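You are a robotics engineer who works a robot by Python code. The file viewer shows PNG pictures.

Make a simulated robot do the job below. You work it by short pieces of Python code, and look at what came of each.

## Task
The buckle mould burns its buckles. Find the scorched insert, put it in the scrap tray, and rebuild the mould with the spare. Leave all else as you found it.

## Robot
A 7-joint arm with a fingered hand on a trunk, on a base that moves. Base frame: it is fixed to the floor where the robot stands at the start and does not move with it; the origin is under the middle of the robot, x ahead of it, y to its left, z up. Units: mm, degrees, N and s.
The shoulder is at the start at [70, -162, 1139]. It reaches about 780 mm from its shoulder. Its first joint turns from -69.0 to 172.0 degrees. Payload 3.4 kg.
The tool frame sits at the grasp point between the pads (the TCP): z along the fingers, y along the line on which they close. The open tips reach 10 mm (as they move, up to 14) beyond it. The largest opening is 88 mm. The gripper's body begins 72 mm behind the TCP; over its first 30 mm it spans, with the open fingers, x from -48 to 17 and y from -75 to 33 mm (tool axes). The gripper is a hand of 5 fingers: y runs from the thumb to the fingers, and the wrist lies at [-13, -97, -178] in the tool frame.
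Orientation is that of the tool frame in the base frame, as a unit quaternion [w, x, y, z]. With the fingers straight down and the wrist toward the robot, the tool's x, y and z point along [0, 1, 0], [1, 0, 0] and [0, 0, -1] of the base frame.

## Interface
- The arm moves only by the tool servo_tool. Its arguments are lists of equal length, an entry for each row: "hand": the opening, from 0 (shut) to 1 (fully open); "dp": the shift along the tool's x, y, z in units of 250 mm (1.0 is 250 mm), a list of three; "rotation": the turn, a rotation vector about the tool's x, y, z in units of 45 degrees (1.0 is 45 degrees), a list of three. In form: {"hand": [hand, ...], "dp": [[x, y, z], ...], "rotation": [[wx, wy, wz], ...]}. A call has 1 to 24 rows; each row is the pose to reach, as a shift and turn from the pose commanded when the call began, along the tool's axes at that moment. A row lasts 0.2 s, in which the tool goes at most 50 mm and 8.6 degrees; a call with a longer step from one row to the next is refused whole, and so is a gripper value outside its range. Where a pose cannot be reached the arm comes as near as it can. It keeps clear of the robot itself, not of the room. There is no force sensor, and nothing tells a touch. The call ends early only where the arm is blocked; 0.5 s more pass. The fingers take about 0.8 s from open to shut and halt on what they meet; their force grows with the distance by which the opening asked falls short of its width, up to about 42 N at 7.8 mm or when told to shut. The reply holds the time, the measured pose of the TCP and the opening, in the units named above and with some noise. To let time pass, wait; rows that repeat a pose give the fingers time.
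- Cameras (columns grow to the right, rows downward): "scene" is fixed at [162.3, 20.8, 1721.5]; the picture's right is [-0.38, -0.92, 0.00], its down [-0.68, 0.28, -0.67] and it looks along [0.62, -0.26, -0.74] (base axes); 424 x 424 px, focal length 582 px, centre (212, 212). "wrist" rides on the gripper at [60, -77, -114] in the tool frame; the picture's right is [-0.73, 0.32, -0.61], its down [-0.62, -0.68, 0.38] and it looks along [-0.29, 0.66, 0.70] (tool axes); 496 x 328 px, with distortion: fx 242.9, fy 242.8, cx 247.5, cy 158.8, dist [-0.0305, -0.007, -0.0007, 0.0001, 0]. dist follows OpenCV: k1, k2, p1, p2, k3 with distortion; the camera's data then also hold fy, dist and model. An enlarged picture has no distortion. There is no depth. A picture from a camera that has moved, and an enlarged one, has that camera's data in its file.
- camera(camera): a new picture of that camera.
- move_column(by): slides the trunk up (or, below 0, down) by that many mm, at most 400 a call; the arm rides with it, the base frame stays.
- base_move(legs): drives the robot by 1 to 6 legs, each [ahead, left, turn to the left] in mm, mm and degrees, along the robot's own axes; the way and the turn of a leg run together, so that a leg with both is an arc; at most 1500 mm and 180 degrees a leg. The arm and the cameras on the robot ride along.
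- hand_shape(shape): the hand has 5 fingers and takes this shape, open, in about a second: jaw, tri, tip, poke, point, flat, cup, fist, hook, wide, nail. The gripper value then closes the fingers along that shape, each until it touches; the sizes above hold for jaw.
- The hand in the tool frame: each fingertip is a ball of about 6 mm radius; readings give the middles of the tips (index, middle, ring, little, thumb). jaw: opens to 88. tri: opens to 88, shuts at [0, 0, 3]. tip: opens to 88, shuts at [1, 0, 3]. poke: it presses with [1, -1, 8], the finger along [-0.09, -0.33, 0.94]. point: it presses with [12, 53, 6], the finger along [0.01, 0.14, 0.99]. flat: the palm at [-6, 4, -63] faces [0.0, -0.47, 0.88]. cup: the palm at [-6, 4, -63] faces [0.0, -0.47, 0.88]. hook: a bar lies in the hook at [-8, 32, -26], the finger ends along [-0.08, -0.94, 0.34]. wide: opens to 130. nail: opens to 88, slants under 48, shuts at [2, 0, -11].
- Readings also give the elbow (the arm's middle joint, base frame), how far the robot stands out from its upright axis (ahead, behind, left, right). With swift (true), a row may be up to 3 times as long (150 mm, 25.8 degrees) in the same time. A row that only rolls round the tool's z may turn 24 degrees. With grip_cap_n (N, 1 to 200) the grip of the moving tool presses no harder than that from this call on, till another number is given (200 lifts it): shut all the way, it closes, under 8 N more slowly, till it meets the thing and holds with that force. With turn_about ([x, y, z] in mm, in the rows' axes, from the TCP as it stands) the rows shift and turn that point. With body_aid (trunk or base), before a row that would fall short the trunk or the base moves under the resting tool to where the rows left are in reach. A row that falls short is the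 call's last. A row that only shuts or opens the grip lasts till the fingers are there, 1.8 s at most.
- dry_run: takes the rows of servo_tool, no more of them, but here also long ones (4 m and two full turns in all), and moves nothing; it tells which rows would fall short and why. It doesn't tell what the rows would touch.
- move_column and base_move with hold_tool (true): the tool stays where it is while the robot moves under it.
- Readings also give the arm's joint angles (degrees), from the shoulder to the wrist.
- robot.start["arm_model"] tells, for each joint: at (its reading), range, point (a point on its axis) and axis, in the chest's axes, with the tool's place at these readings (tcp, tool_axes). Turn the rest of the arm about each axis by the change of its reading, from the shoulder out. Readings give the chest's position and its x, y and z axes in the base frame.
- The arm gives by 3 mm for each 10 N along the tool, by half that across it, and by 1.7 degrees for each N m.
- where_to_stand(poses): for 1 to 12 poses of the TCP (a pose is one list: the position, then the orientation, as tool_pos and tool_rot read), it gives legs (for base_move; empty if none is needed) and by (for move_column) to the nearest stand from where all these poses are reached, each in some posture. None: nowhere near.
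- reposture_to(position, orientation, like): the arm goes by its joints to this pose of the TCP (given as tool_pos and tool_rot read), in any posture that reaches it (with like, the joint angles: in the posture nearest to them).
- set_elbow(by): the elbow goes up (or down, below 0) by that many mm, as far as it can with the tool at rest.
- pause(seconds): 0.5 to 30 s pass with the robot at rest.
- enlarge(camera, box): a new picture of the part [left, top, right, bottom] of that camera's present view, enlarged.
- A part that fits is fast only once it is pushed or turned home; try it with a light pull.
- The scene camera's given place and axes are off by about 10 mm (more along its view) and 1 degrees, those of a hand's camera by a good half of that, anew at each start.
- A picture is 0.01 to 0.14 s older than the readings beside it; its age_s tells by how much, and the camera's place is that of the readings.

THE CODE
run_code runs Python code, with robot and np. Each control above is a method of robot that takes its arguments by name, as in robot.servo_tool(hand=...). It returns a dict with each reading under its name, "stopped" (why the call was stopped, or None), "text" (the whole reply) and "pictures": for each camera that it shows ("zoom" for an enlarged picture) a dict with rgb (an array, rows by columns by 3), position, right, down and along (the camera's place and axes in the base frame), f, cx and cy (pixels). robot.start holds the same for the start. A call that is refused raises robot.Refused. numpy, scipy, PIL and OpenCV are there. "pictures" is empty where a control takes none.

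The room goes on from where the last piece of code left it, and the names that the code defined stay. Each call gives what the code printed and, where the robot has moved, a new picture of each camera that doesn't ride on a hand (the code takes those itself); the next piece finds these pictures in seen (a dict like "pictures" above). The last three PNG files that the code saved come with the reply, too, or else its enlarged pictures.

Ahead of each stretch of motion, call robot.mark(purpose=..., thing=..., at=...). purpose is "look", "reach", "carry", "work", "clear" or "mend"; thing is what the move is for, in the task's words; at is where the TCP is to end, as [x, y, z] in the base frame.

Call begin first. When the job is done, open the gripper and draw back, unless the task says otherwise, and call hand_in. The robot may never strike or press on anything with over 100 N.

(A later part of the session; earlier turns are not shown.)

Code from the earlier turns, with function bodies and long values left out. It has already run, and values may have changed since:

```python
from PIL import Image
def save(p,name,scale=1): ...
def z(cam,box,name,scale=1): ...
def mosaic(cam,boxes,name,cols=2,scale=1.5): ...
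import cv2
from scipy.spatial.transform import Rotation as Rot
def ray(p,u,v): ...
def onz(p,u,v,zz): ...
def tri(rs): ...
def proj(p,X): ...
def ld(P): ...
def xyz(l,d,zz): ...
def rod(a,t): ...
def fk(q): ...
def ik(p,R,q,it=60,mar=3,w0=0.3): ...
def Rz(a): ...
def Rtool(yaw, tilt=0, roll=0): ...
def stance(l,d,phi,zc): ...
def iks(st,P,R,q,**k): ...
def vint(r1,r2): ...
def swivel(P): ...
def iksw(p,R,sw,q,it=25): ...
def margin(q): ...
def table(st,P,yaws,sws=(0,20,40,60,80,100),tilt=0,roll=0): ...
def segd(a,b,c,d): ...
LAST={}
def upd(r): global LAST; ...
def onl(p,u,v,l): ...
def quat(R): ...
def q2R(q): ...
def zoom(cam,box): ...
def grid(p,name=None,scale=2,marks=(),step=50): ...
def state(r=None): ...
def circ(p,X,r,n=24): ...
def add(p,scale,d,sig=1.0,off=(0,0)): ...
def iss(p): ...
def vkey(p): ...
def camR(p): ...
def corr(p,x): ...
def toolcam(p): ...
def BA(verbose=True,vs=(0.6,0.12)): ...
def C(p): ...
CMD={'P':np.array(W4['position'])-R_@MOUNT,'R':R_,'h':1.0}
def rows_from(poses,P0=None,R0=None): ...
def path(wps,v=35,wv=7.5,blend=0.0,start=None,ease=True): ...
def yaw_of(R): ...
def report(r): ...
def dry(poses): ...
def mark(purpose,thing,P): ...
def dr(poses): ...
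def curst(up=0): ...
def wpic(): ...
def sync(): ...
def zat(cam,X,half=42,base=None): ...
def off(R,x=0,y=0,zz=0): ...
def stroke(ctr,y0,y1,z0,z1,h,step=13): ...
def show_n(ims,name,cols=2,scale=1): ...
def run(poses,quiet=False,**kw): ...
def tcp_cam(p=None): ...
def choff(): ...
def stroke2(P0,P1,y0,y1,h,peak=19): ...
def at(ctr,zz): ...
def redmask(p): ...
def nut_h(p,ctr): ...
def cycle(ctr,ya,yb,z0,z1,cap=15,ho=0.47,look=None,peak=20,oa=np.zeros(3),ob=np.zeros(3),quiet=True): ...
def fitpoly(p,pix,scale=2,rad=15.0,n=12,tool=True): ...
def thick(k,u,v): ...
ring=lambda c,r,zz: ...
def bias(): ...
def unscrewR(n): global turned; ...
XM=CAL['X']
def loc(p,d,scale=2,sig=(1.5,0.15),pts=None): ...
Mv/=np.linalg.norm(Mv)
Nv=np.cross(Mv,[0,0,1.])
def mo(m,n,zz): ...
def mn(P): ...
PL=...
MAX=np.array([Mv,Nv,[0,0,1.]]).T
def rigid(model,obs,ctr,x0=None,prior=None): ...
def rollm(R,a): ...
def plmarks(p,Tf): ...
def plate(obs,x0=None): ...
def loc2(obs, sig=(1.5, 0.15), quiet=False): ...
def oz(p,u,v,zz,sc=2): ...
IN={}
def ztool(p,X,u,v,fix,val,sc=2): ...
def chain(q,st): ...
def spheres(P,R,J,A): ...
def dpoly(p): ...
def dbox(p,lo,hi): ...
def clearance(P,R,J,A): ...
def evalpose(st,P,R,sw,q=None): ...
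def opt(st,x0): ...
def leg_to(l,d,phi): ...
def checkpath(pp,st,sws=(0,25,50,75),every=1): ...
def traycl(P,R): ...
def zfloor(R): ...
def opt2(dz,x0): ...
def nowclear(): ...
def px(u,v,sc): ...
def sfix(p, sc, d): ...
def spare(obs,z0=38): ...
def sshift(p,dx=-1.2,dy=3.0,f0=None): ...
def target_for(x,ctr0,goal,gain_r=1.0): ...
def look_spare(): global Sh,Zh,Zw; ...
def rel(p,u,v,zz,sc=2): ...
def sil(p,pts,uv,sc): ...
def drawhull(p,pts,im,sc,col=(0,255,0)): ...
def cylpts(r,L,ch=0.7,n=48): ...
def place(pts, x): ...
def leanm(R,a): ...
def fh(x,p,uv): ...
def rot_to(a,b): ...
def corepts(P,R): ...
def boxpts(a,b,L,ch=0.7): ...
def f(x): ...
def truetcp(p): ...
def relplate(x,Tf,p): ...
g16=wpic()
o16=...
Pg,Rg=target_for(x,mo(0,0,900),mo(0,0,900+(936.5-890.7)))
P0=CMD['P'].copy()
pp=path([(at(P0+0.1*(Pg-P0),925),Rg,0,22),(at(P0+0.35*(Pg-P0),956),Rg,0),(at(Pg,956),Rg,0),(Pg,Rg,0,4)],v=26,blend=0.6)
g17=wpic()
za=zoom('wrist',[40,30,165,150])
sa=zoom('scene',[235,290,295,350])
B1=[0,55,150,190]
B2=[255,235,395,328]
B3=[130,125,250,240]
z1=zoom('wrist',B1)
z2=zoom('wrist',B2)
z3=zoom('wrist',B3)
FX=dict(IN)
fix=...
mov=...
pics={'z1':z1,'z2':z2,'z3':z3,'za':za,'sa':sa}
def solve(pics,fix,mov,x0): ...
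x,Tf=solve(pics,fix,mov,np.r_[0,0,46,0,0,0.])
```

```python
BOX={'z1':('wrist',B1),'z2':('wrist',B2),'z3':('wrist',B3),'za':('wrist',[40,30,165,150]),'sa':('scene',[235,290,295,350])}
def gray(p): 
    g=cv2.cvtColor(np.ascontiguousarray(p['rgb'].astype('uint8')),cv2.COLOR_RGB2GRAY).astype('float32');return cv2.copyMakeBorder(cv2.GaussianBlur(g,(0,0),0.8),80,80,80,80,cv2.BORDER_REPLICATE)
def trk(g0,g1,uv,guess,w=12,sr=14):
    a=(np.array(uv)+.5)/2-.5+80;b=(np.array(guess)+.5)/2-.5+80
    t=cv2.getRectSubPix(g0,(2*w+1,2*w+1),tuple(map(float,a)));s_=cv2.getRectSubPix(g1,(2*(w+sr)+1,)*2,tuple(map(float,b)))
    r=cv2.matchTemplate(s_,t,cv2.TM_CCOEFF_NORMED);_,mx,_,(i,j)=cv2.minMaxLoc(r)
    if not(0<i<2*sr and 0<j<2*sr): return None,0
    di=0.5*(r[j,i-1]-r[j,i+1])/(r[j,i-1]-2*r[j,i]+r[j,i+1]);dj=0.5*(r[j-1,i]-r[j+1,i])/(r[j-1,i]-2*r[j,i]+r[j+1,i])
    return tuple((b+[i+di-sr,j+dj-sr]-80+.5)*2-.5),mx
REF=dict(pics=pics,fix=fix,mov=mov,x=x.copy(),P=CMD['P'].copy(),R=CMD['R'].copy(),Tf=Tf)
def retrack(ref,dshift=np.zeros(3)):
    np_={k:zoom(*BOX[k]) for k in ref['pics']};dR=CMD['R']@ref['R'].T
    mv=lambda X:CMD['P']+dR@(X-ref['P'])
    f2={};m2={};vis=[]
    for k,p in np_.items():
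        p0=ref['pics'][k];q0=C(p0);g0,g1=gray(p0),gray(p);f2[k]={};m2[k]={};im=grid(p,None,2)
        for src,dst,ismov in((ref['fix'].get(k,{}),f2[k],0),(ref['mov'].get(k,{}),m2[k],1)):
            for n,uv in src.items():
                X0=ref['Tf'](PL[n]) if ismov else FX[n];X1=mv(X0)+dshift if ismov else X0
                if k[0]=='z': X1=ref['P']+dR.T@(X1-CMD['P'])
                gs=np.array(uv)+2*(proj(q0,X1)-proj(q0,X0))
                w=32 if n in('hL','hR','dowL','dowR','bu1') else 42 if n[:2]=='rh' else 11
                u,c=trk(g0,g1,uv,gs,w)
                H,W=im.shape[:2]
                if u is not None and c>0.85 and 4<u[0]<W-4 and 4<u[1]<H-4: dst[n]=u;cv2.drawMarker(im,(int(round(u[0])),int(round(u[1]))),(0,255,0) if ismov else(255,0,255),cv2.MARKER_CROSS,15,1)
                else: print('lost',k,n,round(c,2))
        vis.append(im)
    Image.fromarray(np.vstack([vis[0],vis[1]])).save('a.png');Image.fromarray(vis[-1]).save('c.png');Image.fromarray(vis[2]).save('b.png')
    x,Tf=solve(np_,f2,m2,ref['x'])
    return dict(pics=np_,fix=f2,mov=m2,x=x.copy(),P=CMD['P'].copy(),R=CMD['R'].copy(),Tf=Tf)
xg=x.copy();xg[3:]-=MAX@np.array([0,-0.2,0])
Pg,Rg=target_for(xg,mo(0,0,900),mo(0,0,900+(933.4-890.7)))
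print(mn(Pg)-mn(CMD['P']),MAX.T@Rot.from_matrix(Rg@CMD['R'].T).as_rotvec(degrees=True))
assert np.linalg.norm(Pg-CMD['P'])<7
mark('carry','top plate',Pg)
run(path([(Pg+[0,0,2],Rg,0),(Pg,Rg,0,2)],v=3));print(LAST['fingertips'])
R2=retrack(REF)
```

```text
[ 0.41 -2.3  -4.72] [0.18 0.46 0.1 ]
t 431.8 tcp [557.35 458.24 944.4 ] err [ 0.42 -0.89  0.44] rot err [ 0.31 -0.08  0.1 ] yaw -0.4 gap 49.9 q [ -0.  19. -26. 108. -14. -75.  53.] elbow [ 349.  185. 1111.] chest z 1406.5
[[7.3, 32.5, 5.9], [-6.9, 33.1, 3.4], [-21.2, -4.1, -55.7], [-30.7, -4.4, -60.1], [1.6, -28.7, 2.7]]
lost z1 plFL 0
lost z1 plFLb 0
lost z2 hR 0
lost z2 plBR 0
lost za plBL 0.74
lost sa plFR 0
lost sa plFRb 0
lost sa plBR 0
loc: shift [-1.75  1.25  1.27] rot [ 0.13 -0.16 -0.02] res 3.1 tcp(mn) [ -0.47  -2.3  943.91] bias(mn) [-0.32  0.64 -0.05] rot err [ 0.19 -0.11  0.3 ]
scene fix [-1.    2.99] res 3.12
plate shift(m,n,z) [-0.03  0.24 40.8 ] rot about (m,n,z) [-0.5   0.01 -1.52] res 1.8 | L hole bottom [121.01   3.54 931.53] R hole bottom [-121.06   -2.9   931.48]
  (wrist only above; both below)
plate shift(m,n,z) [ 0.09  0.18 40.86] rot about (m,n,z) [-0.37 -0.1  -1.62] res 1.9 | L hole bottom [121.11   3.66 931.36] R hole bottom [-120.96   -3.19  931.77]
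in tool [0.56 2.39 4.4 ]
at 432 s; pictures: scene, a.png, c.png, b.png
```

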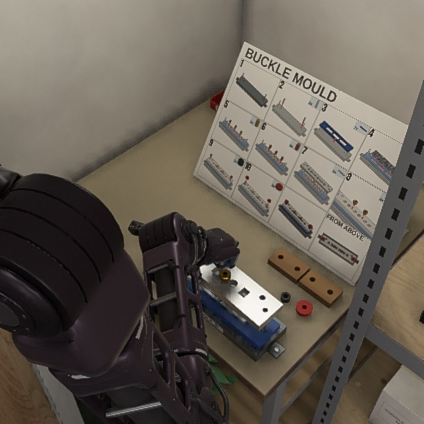

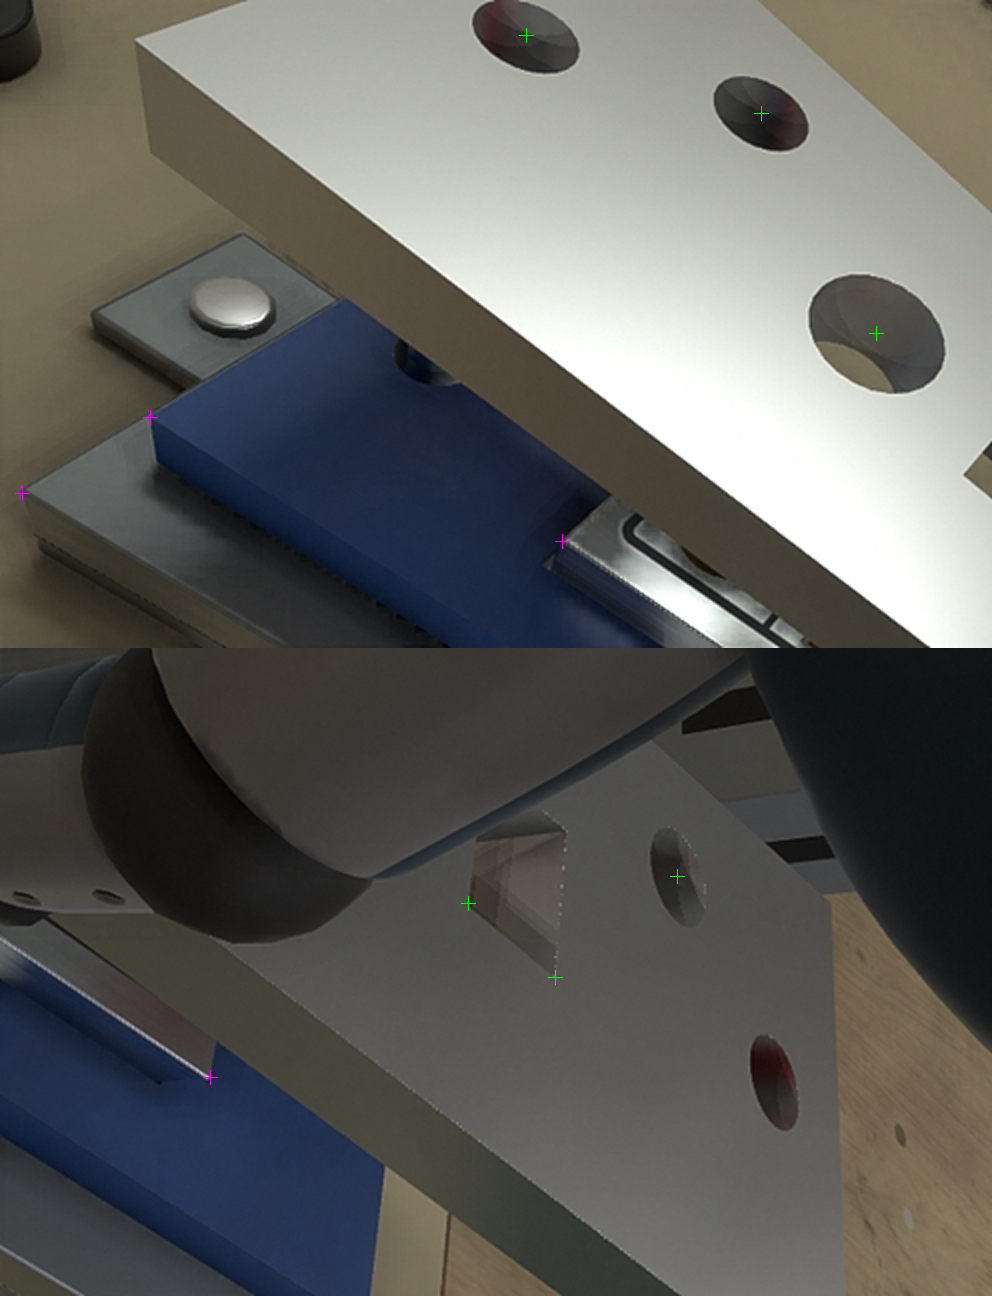

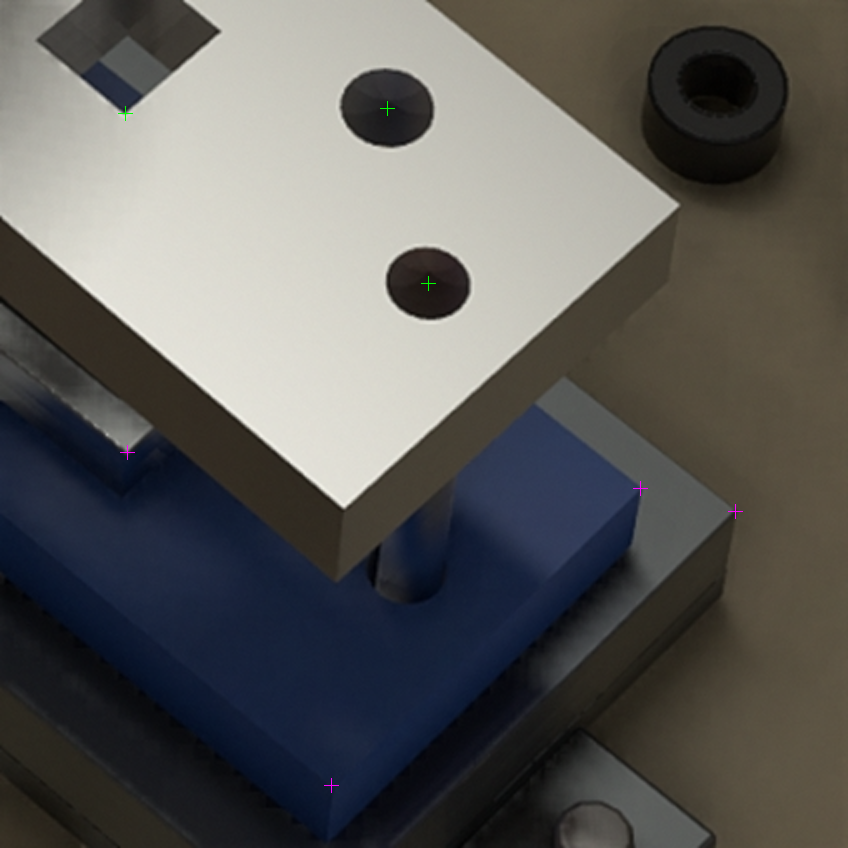

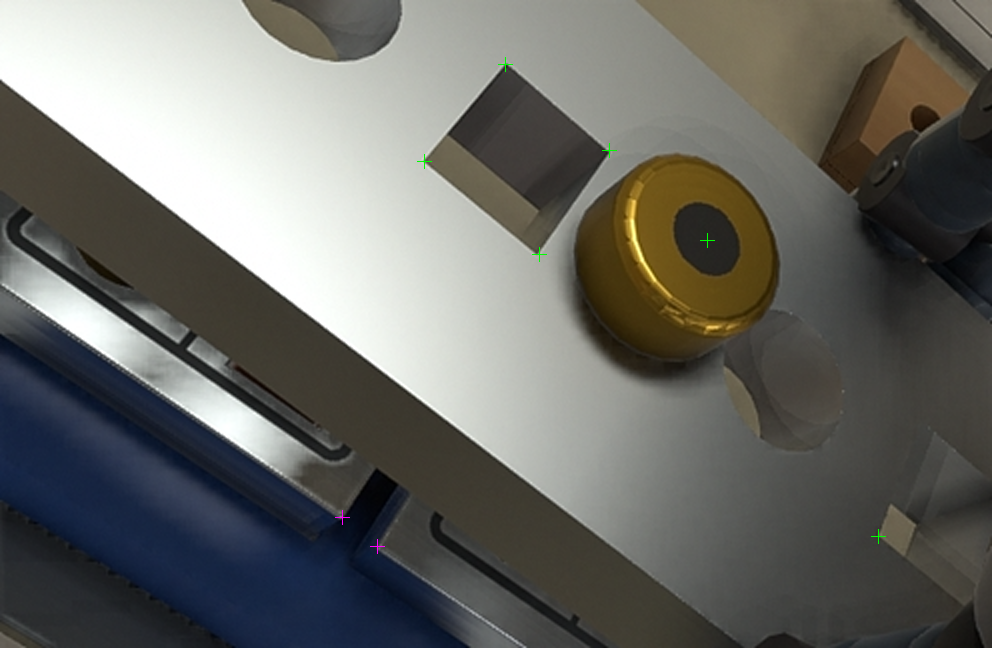

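```python
_trk=trk
def trk(g0,g1,uv,guess,w=12,sr=30): return _trk(g0,g1,uv,guess,w,sr)
x=R2['x'].copy();xg=x.copy()
Pg,Rg=target_for(xg,mo(0,0,900),mo(0,0,900+(932.0-890.7)))
print(mn(Pg)-mn(CMD['P']),MAX.T@Rot.from_matrix(Rg@CMD['R'].T).as_rotvec(degrees=True))
assert np.linalg.norm(Pg-CMD['P'])<3
mark('carry','top plate',Pg)
run(path([(Pg,Rg,0)],v=2,wv=1.5));print(LAST['fingertips'])
R3=retrack(REF)
```

```text
[-0.18 -0.15  0.46] [0.37 0.1  1.62]
t 432.8 tcp [558.01 457.98 945.3 ] err [ 1.26 -1.    0.88] rot err [ 0.34  0.1  -0.1 ] yaw 1.0 gap 49.9 q [ -0.  20. -26. 108. -12. -74.  52.] elbow [ 348.  187. 1111.] chest z 1406.5
[[7.3, 32.5, 5.9], [-6.9, 33.1, 3.4], [-21.2, -4.1, -55.7], [-30.7, -4.4, -60.1], [1.6, -28.7, 2.7]]
lost za plBL 0
loc: shift [-0.8   0.3  -0.67] rot [ 0.04 -0.15  0.06] res 2.6 tcp(mn) [ -0.97  -1.9  944.54] bias(mn) [-0.63  1.19  0.12] rot err [0.37 0.24 0.09]
scene fix [-0.96  2.91] res 3.05
plate shift(m,n,z) [-0.82  1.04 41.29] rot about (m,n,z) [0.52 0.18 0.82] res 19.7 | L hole bottom [120.28  -0.79 932.37] R hole bottom [-121.86    2.7   931.62]
  (wrist only above; both below)
plate shift(m,n,z) [-0.26  0.97 41.31] rot about (m,n,z) [ 1.79 -0.38  0.52] res 34.5 | L hole bottom [120.75  -0.42 931.22] R hole bottom [-121.39    1.78  932.81]
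in tool [0.59 2.78 4.57]
at 433 s; pictures: scene, a.png, c.png, b.png
```

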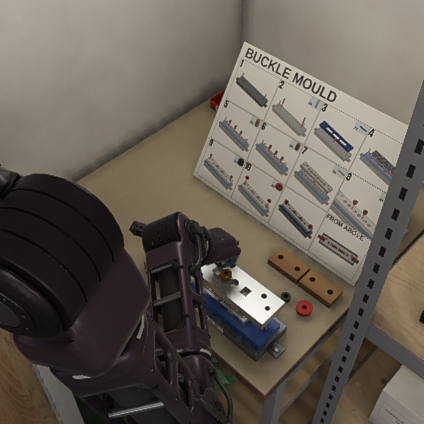

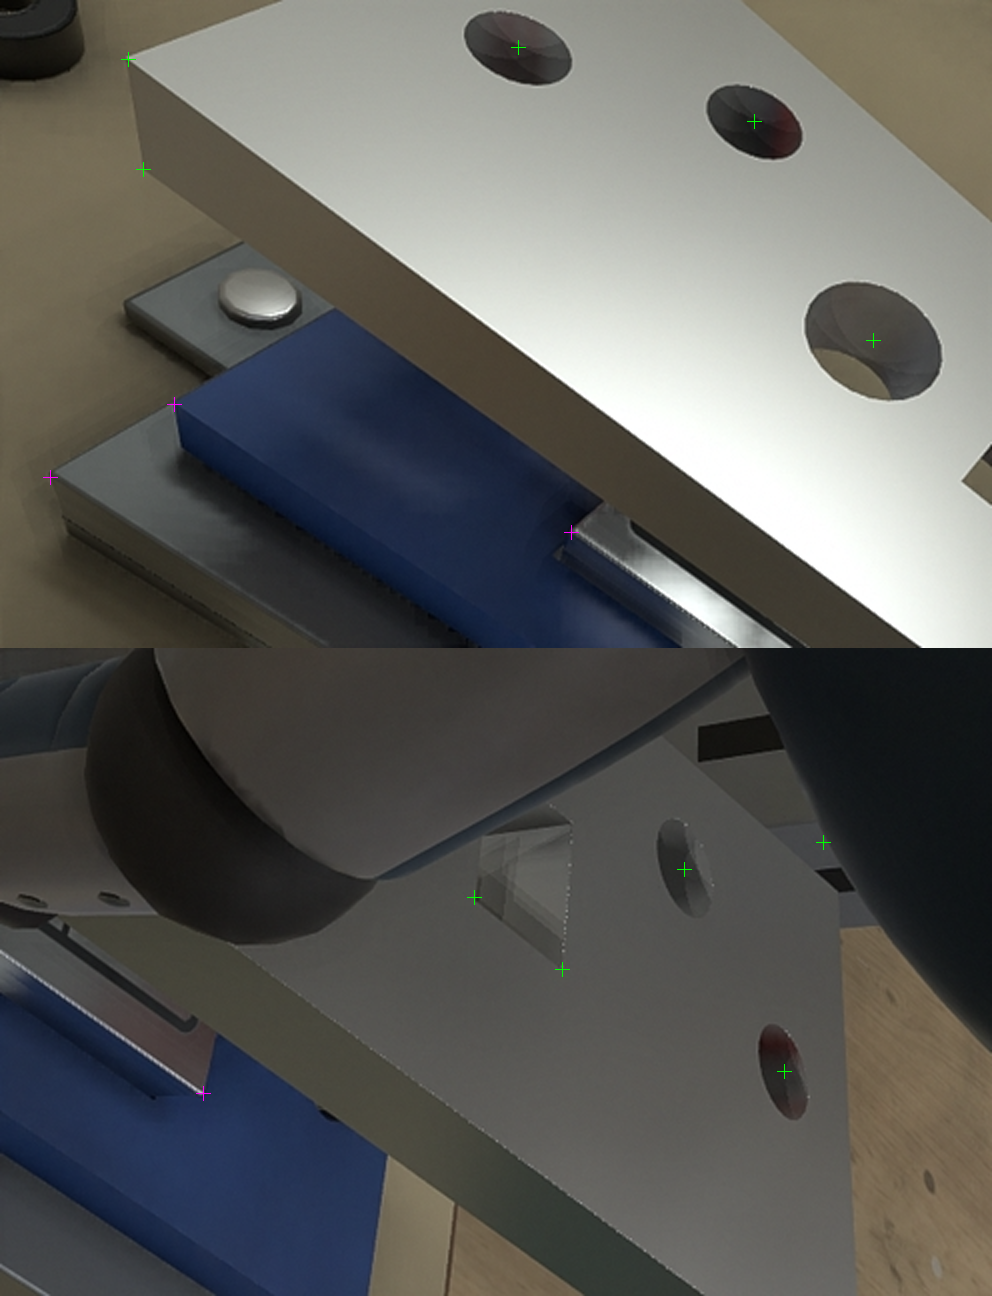

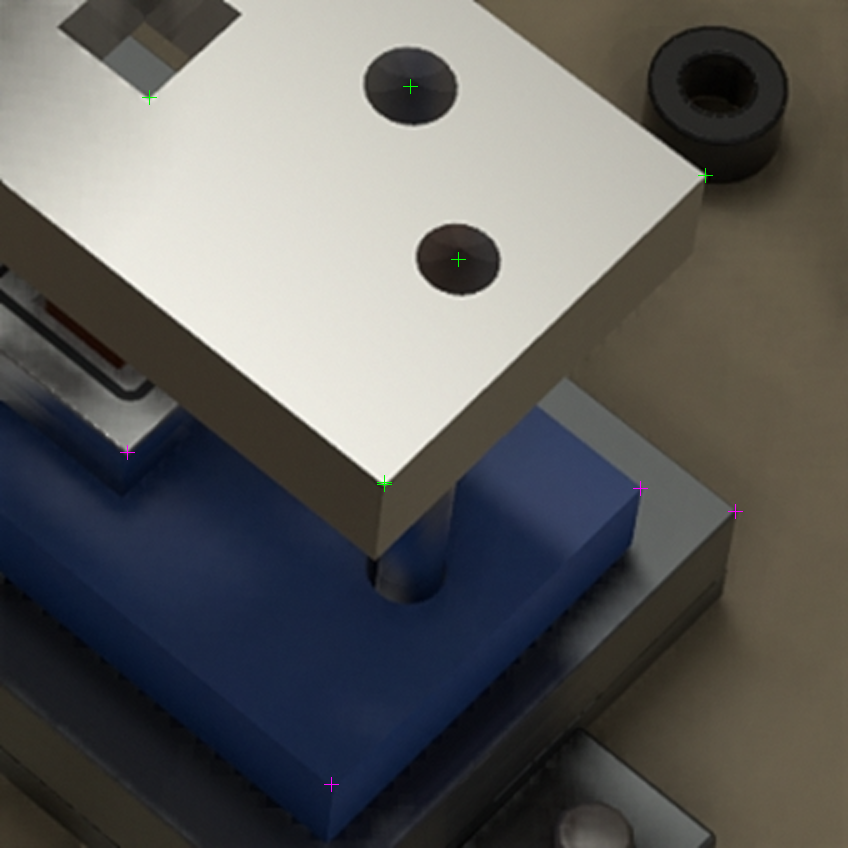

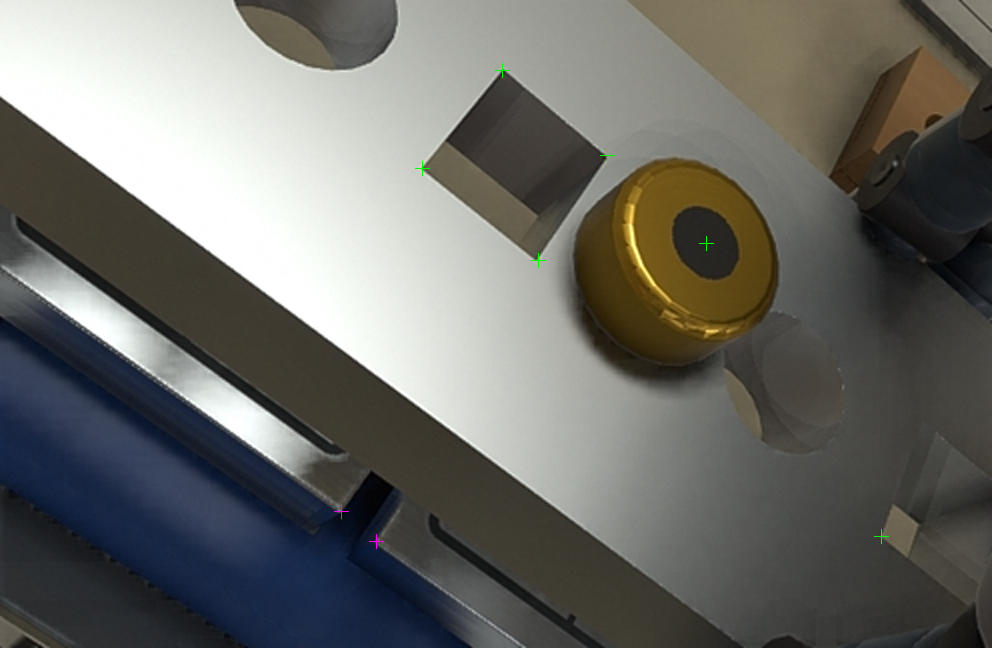

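```python
for R_ in (REF,R3):
    R_['mov']['z2'].pop('plBR',None);R_['mov']['sa'].pop('plFRb',None);R_['mov']['za'].pop('plBL',None)
x,Tf=solve(R3['pics'],R3['fix'],R3['mov'],REF['x']);R3['x']=x.copy();R3['Tf']=Tf
```

```text
loc: shift [-0.8   0.3  -0.67] rot [ 0.04 -0.15  0.06] res 2.6 tcp(mn) [ -0.97  -1.9  944.54] bias(mn) [-0.63  1.19  0.12] rot err [0.37 0.24 0.09]
scene fix [0. 0.] res 3.05
plate shift(m,n,z) [-0.69  0.59 41.44] rot about (m,n,z) [ 0.3  -0.04  0.4 ] res 1.7 | L hole bottom [120.39  -0.31 932.05] R hole bottom [-121.77    1.39  932.22]
  (wrist only above; both below)
plate shift(m,n,z) [-0.5   0.53 41.47] rot about (m,n,z) [ 0.22 -0.19  0.27] res 2.4 | L hole bottom [120.55  -0.08 931.78] R hole bottom [-121.61    1.06  932.57]
in tool [0.37 2.37 4.4 ]
at 433 s; pictures: none, as the robot has not moved
```

```python
xg=x.copy();xg[3:]=MAX@np.array([0,0,0.3])
Pg,Rg=target_for(xg,mo(0,0,900),mo(0,0,900+(932.0-890.7)))
print(mn(Pg)-mn(CMD['P']))
assert np.linalg.norm(Pg-CMD['P'])<3
mark('carry','top plate',Pg-[0,0,4.8])
run([(Pg,Rg,0),(Pg-[0,0,1.2],Rg,0),(Pg-[0,0,3],Rg,0),(Pg-[0,0,4.8],Rg,0)]);print(LAST['fingertips'])
R4=retrack(R3)
```

```text
[ 0.51 -0.53 -0.17]
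t 433.9 tcp [558.37 458.9  940.2 ] err [1.11 0.44 0.76] rot err [ 0.54  0.27 -0.16] yaw 0.6 gap 49.9 q [ -0.  19. -26. 107. -12. -73.  52.] elbow [ 348.  188. 1110.] chest z 1406.5
[[7.3, 32.5, 5.9], [-6.9, 33.1, 3.4], [-21.2, -4.1, -55.7], [-30.7, -4.4, -60.1], [-0.1, -28.8, 3.2]]
loc: shift [-1.26  0.17  0.04] rot [ 0.06 -0.17  0.06] res 3.1 tcp(mn) [ -0.08  -2.37 938.92] bias(mn) [-0.27  1.24 -0.52] rot err [ 0.51  0.25 -0.09]
scene fix [-1.    2.92] res 3.11
plate shift(m,n,z) [-0.29  0.25 35.76] rot about (m,n,z) [0.42 0.1  0.32] res 1.8 | L hole bottom [120.8   -0.49 926.67] R hole bottom [-121.36    0.86  926.24]
  (wrist only above; both below)
plate shift(m,n,z) [-0.1   0.19 35.79] rot about (m,n,z) [ 0.32 -0.04  0.19] res 2.5 | L hole bottom [120.97  -0.26 926.4 ] R hole bottom [-121.19    0.54  926.59]
in tool [-0.1   2.5   4.46]
at 434 s; pictures: scene, a.png, c.png, b.png
```

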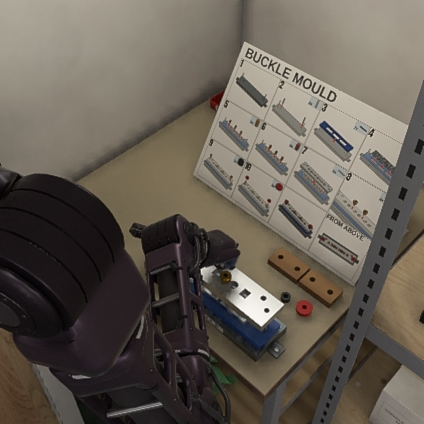

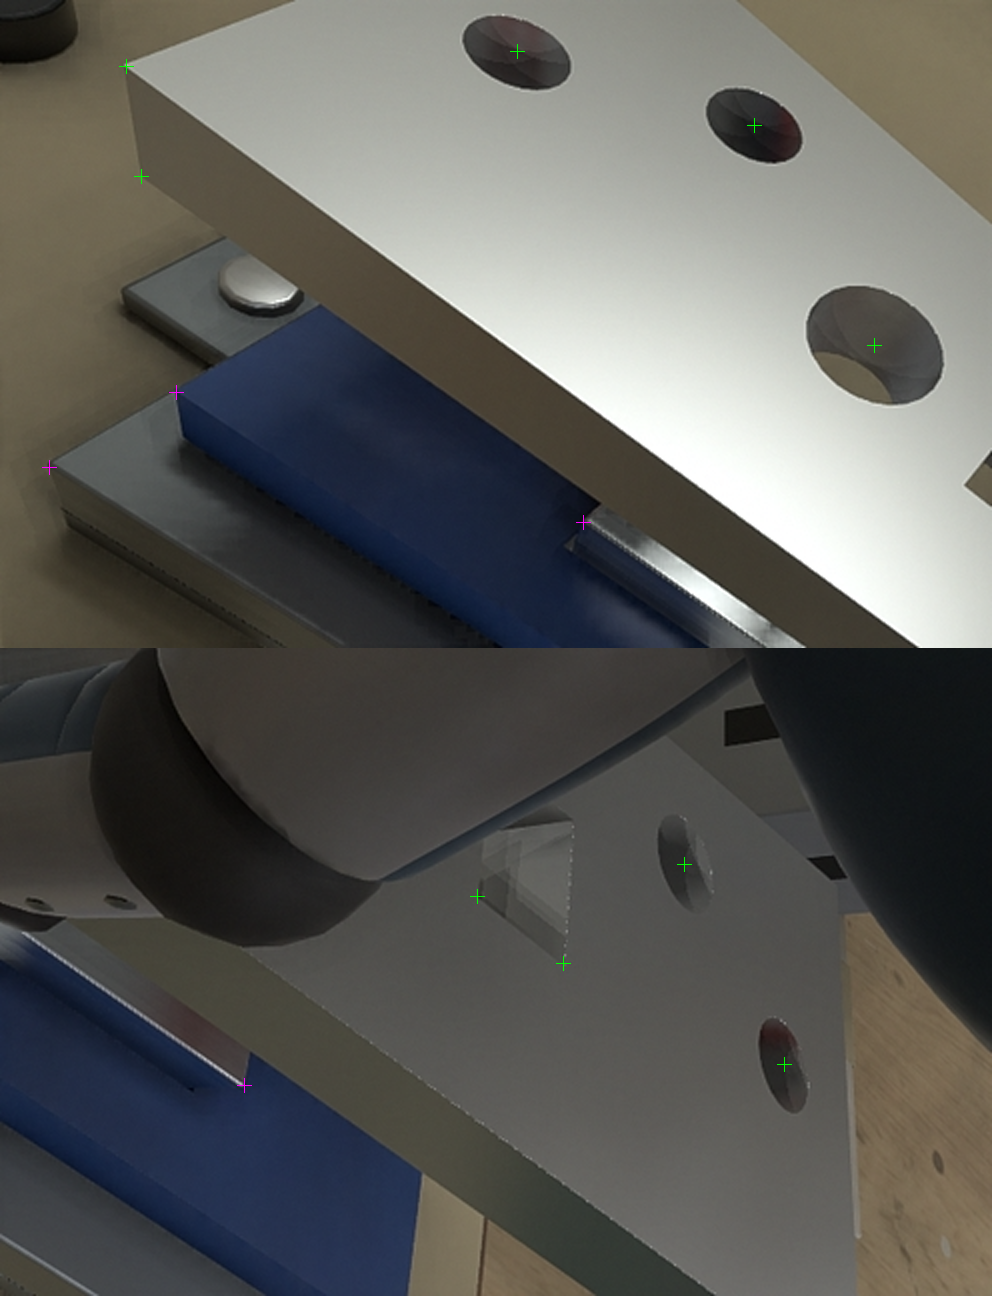

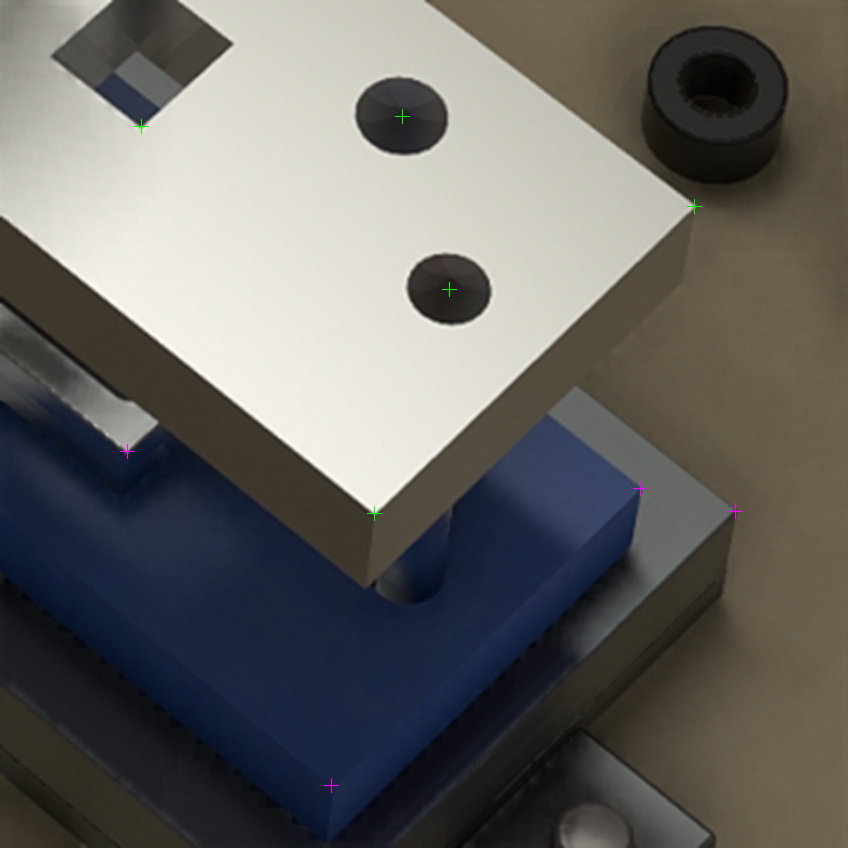

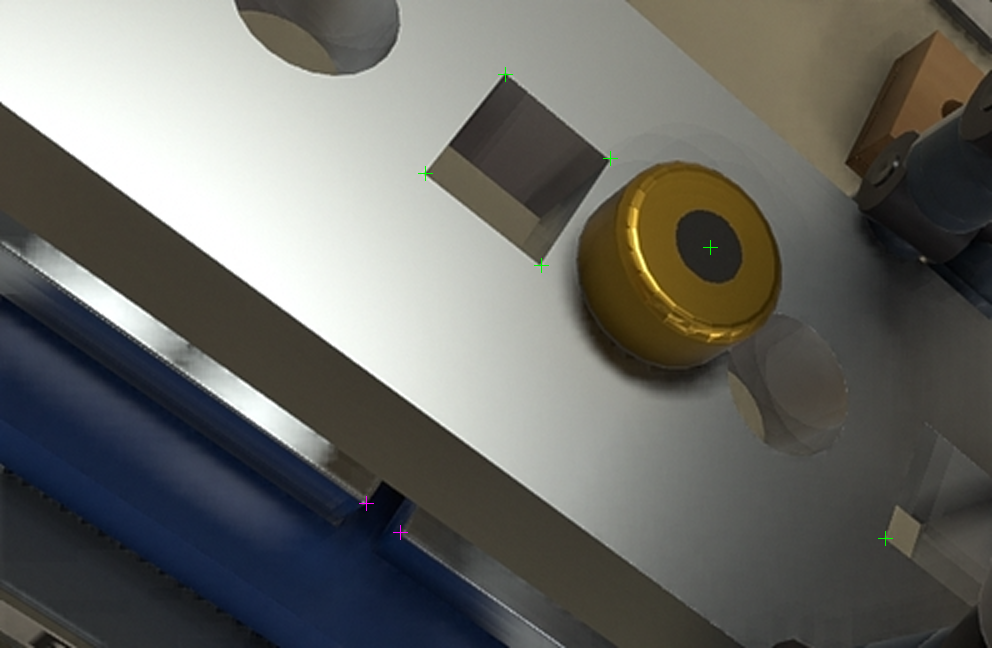

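```python
Rg=Rz(-0.6)@CMD['R'];Pg=CMD['P']-[0,0,17]
mark('carry','top plate',Pg)
run(path([(Pg,Rg,0)],v=4));print(LAST['fingertips'])
R5=retrack(R4)
```

```text
t 435.3 tcp [558.05 457.89 927.4 ] err [ 0.78 -0.57  4.96] rot err [ 0.05  0.41 -0.14] yaw 0.0 gap 49.9 q [ -1.  18. -26. 104. -14. -70.  54.] elbow [ 351.  182. 1108.] chest z 1406.2
[[6.9, 33.7, 6.1], [-6.9, 33.1, 3.4], [-21.2, -4.1, -55.7], [-30.7, -4.4, -60.1], [-0.1, -28.8, 3.2]]
lost z1 1FL 0.4
lost z2 3FR 0.34
lost z2 hR 0.84
lost z3 1FR 0.42
lost z3 2FL 0.5
lost z3 s2FL 0
lost sa 3FR 0
lost sa hR 0.81
loc: shift [ 0.07 -0.69  1.39] rot [-0.01 -0.05 -0.01] res 1.3 tcp(mn) [ -0.56  -3.99 927.59] bias(mn) [-0.75 -0.37  5.15] rot err [ 0.16  0.35 -0.12]
scene fix [-0.9   3.14] res 3.02
plate shift(m,n,z) [-0.8  -1.1  25.07] rot about (m,n,z) [ 0.42  0.11 -0.12] res 2.1 | L hole bottom [120.29  -0.91 915.99] R hole bottom [-121.87   -1.43  915.54]
  (wrist only above; both below)
plate shift(m,n,z) [-0.69 -1.   25.22] rot about (m,n,z) [ 0.3  -0.06 -0.11] res 2.8 | L hole bottom [120.39  -0.8  915.78] R hole bottom [-121.78   -1.29  916.05]
in tool [-0.18  2.91  3.72]
at 435 s; pictures: scene, a.png, c.png, b.png
```

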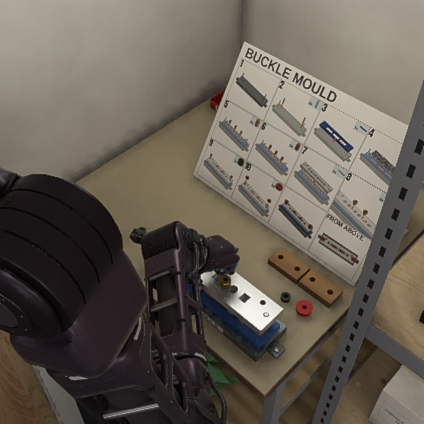

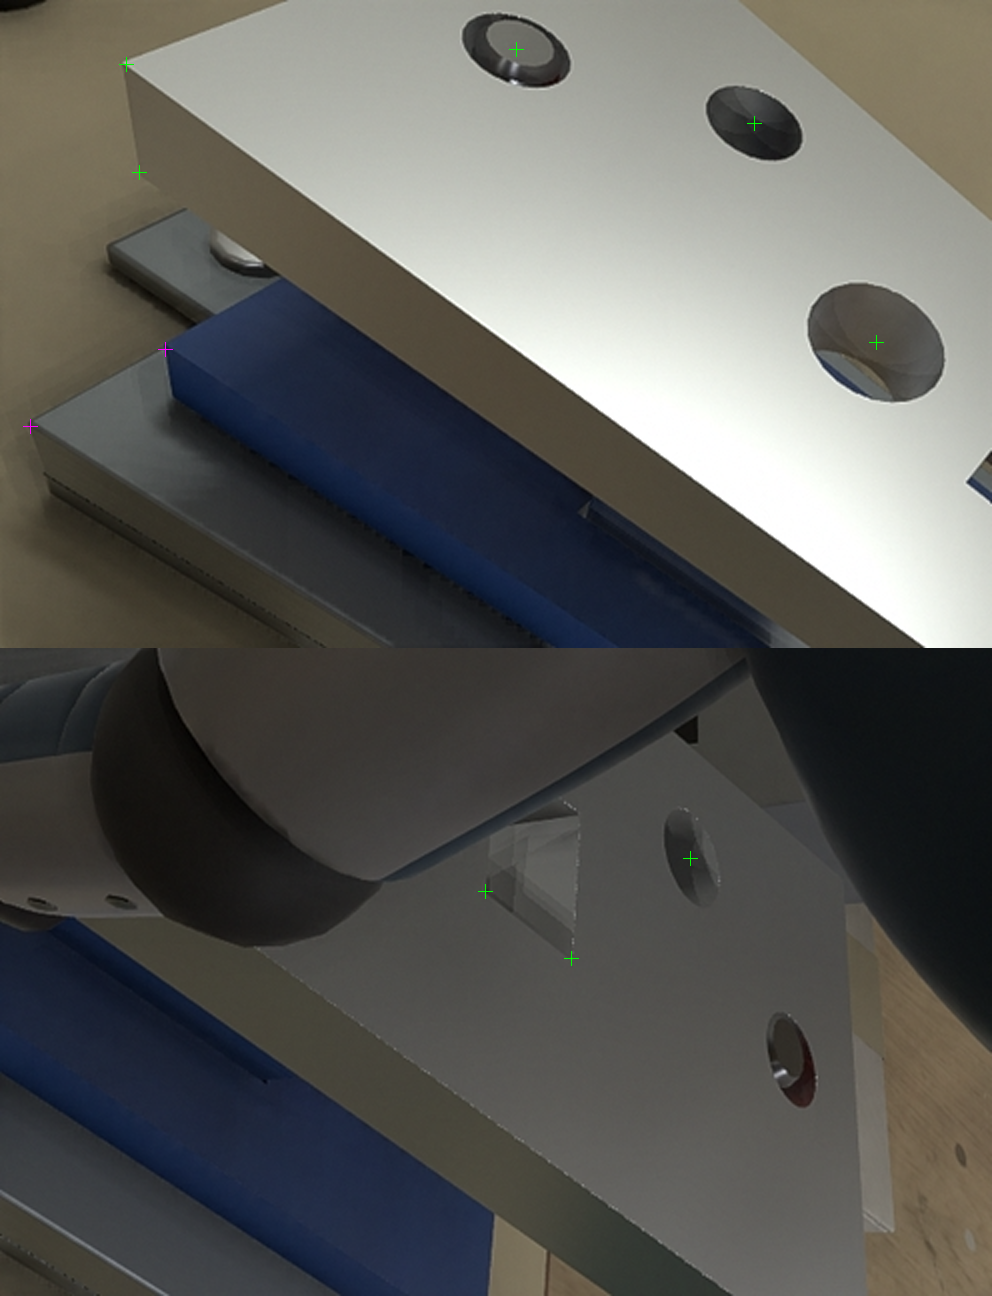

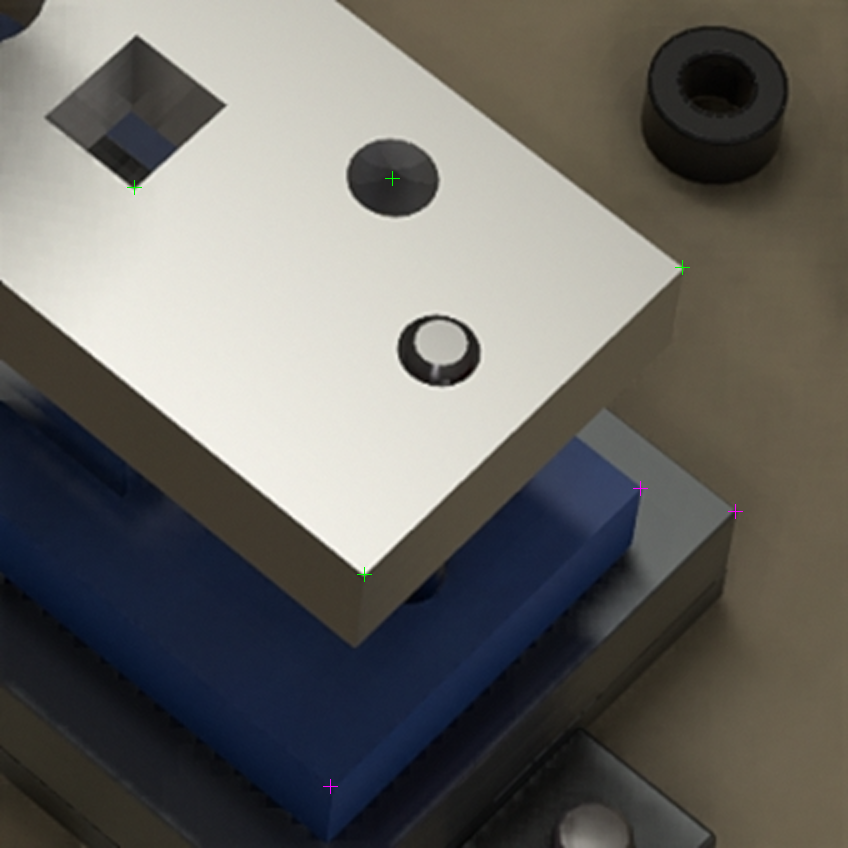

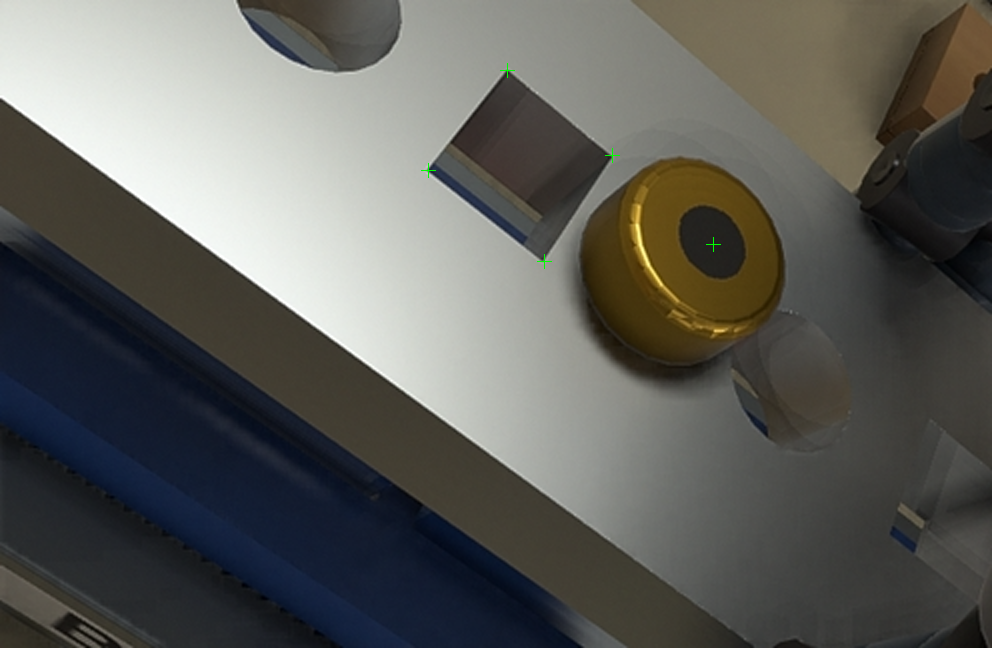

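```python
def studoff(p,hole,top,zp):
    h=oz(p,*hole,zp);t=oz(p,*top,930.8);print('hole',h[:2].round(2),'stud',t[:2].round(2),'plate must move',(t-h)[:2].round(2))
p5=R5['pics']
studoff(p5['sa'],(439,350),(441,342),932.0);studoff(p5['z1'],(516,50),(521,42),931.8);studoff(p5['z2'],(792,1060-648),(789,1048-648),932.0)
sb=zoom('scene',[258,306,274,322]);zb=zoom('wrist',[60,50,100,76]);grid(sb,'c.png',2);grid(zb,'a.png',2)
```

```text
hole [-121.83   -0.88] stud [-120.88    0.73] plate must move [0.95 1.61]
hole [120.28  -0.89] stud [121.32   1.16] plate must move [1.03 2.05]
hole [-122.05   -1.65] stud [-123.53    0.37] plate must move [-1.48  2.02]
at 435 s; pictures: c.png, a.png
```

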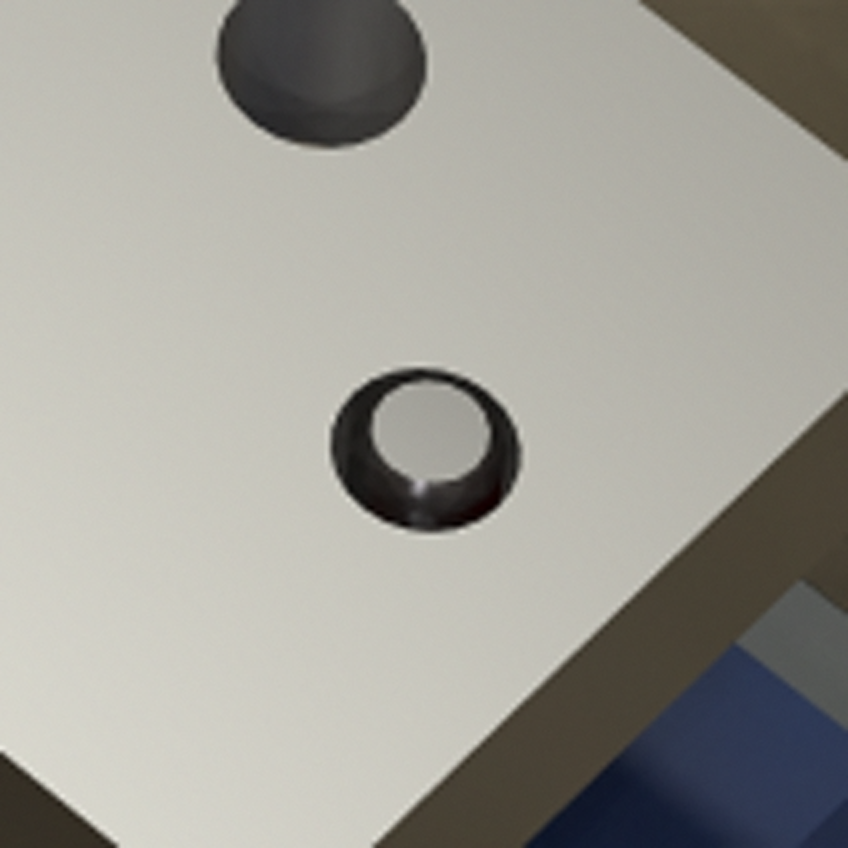

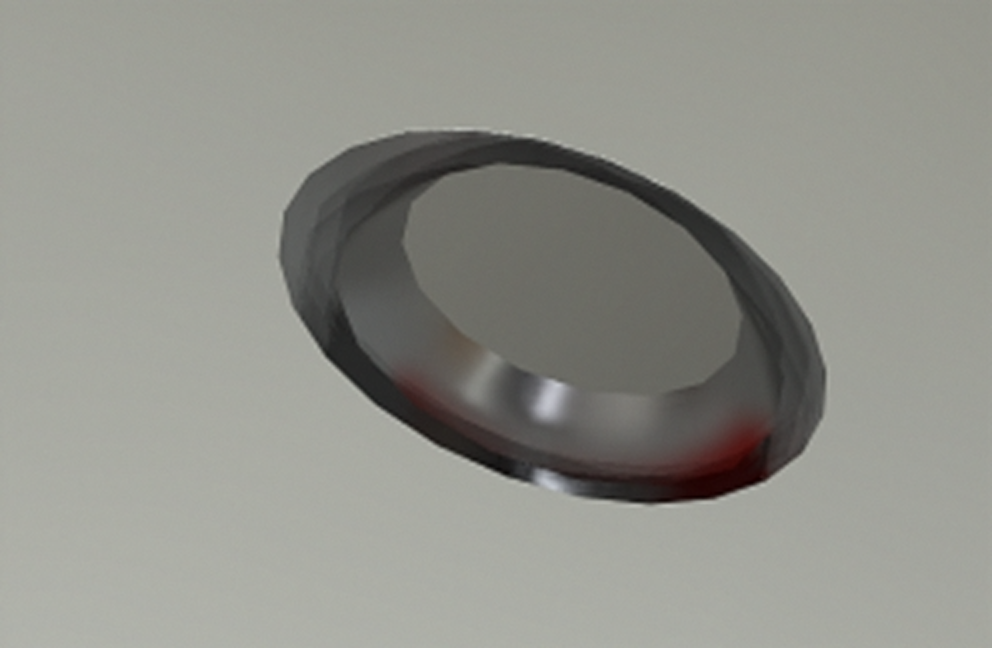

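```python
Pg=CMD['P']+[0,0,5.8]+0.8*Nv+0.3*Mv;Rg=CMD['R']
mark('mend','top plate',Pg)
run(path([(Pg,Rg,0)],v=3));print(LAST['fingertips'])
sb2=zoom('scene',[258,306,274,322]);zb2=zoom('wrist',[60,50,100,76]);zr2=zoom('wrist',[350,280,390,306]);grid(sb2,'c.png',2);grid(zb2,'a.png',2);grid(zr2,'b.png',2)
```

```text
t 436.1 tcp [558.54 457.01 928.1 ] err [ 0.98 -2.26 -0.14] rot err [ 0.43  0.25 -0.03] yaw 0.1 gap 49.9 q [ -1.  18. -26. 104. -13. -71.  53.] elbow [ 352.  181. 1105.] chest z 1405.7
[[7.2, 33.1, 5.8], [-6.9, 33.1, 3.4], [-21.2, -4.1, -55.7], [-30.7, -4.4, -60.1], [-0.1, -28.8, 3.2]]
at 436 s; pictures: scene, c.png, a.png, b.png
```

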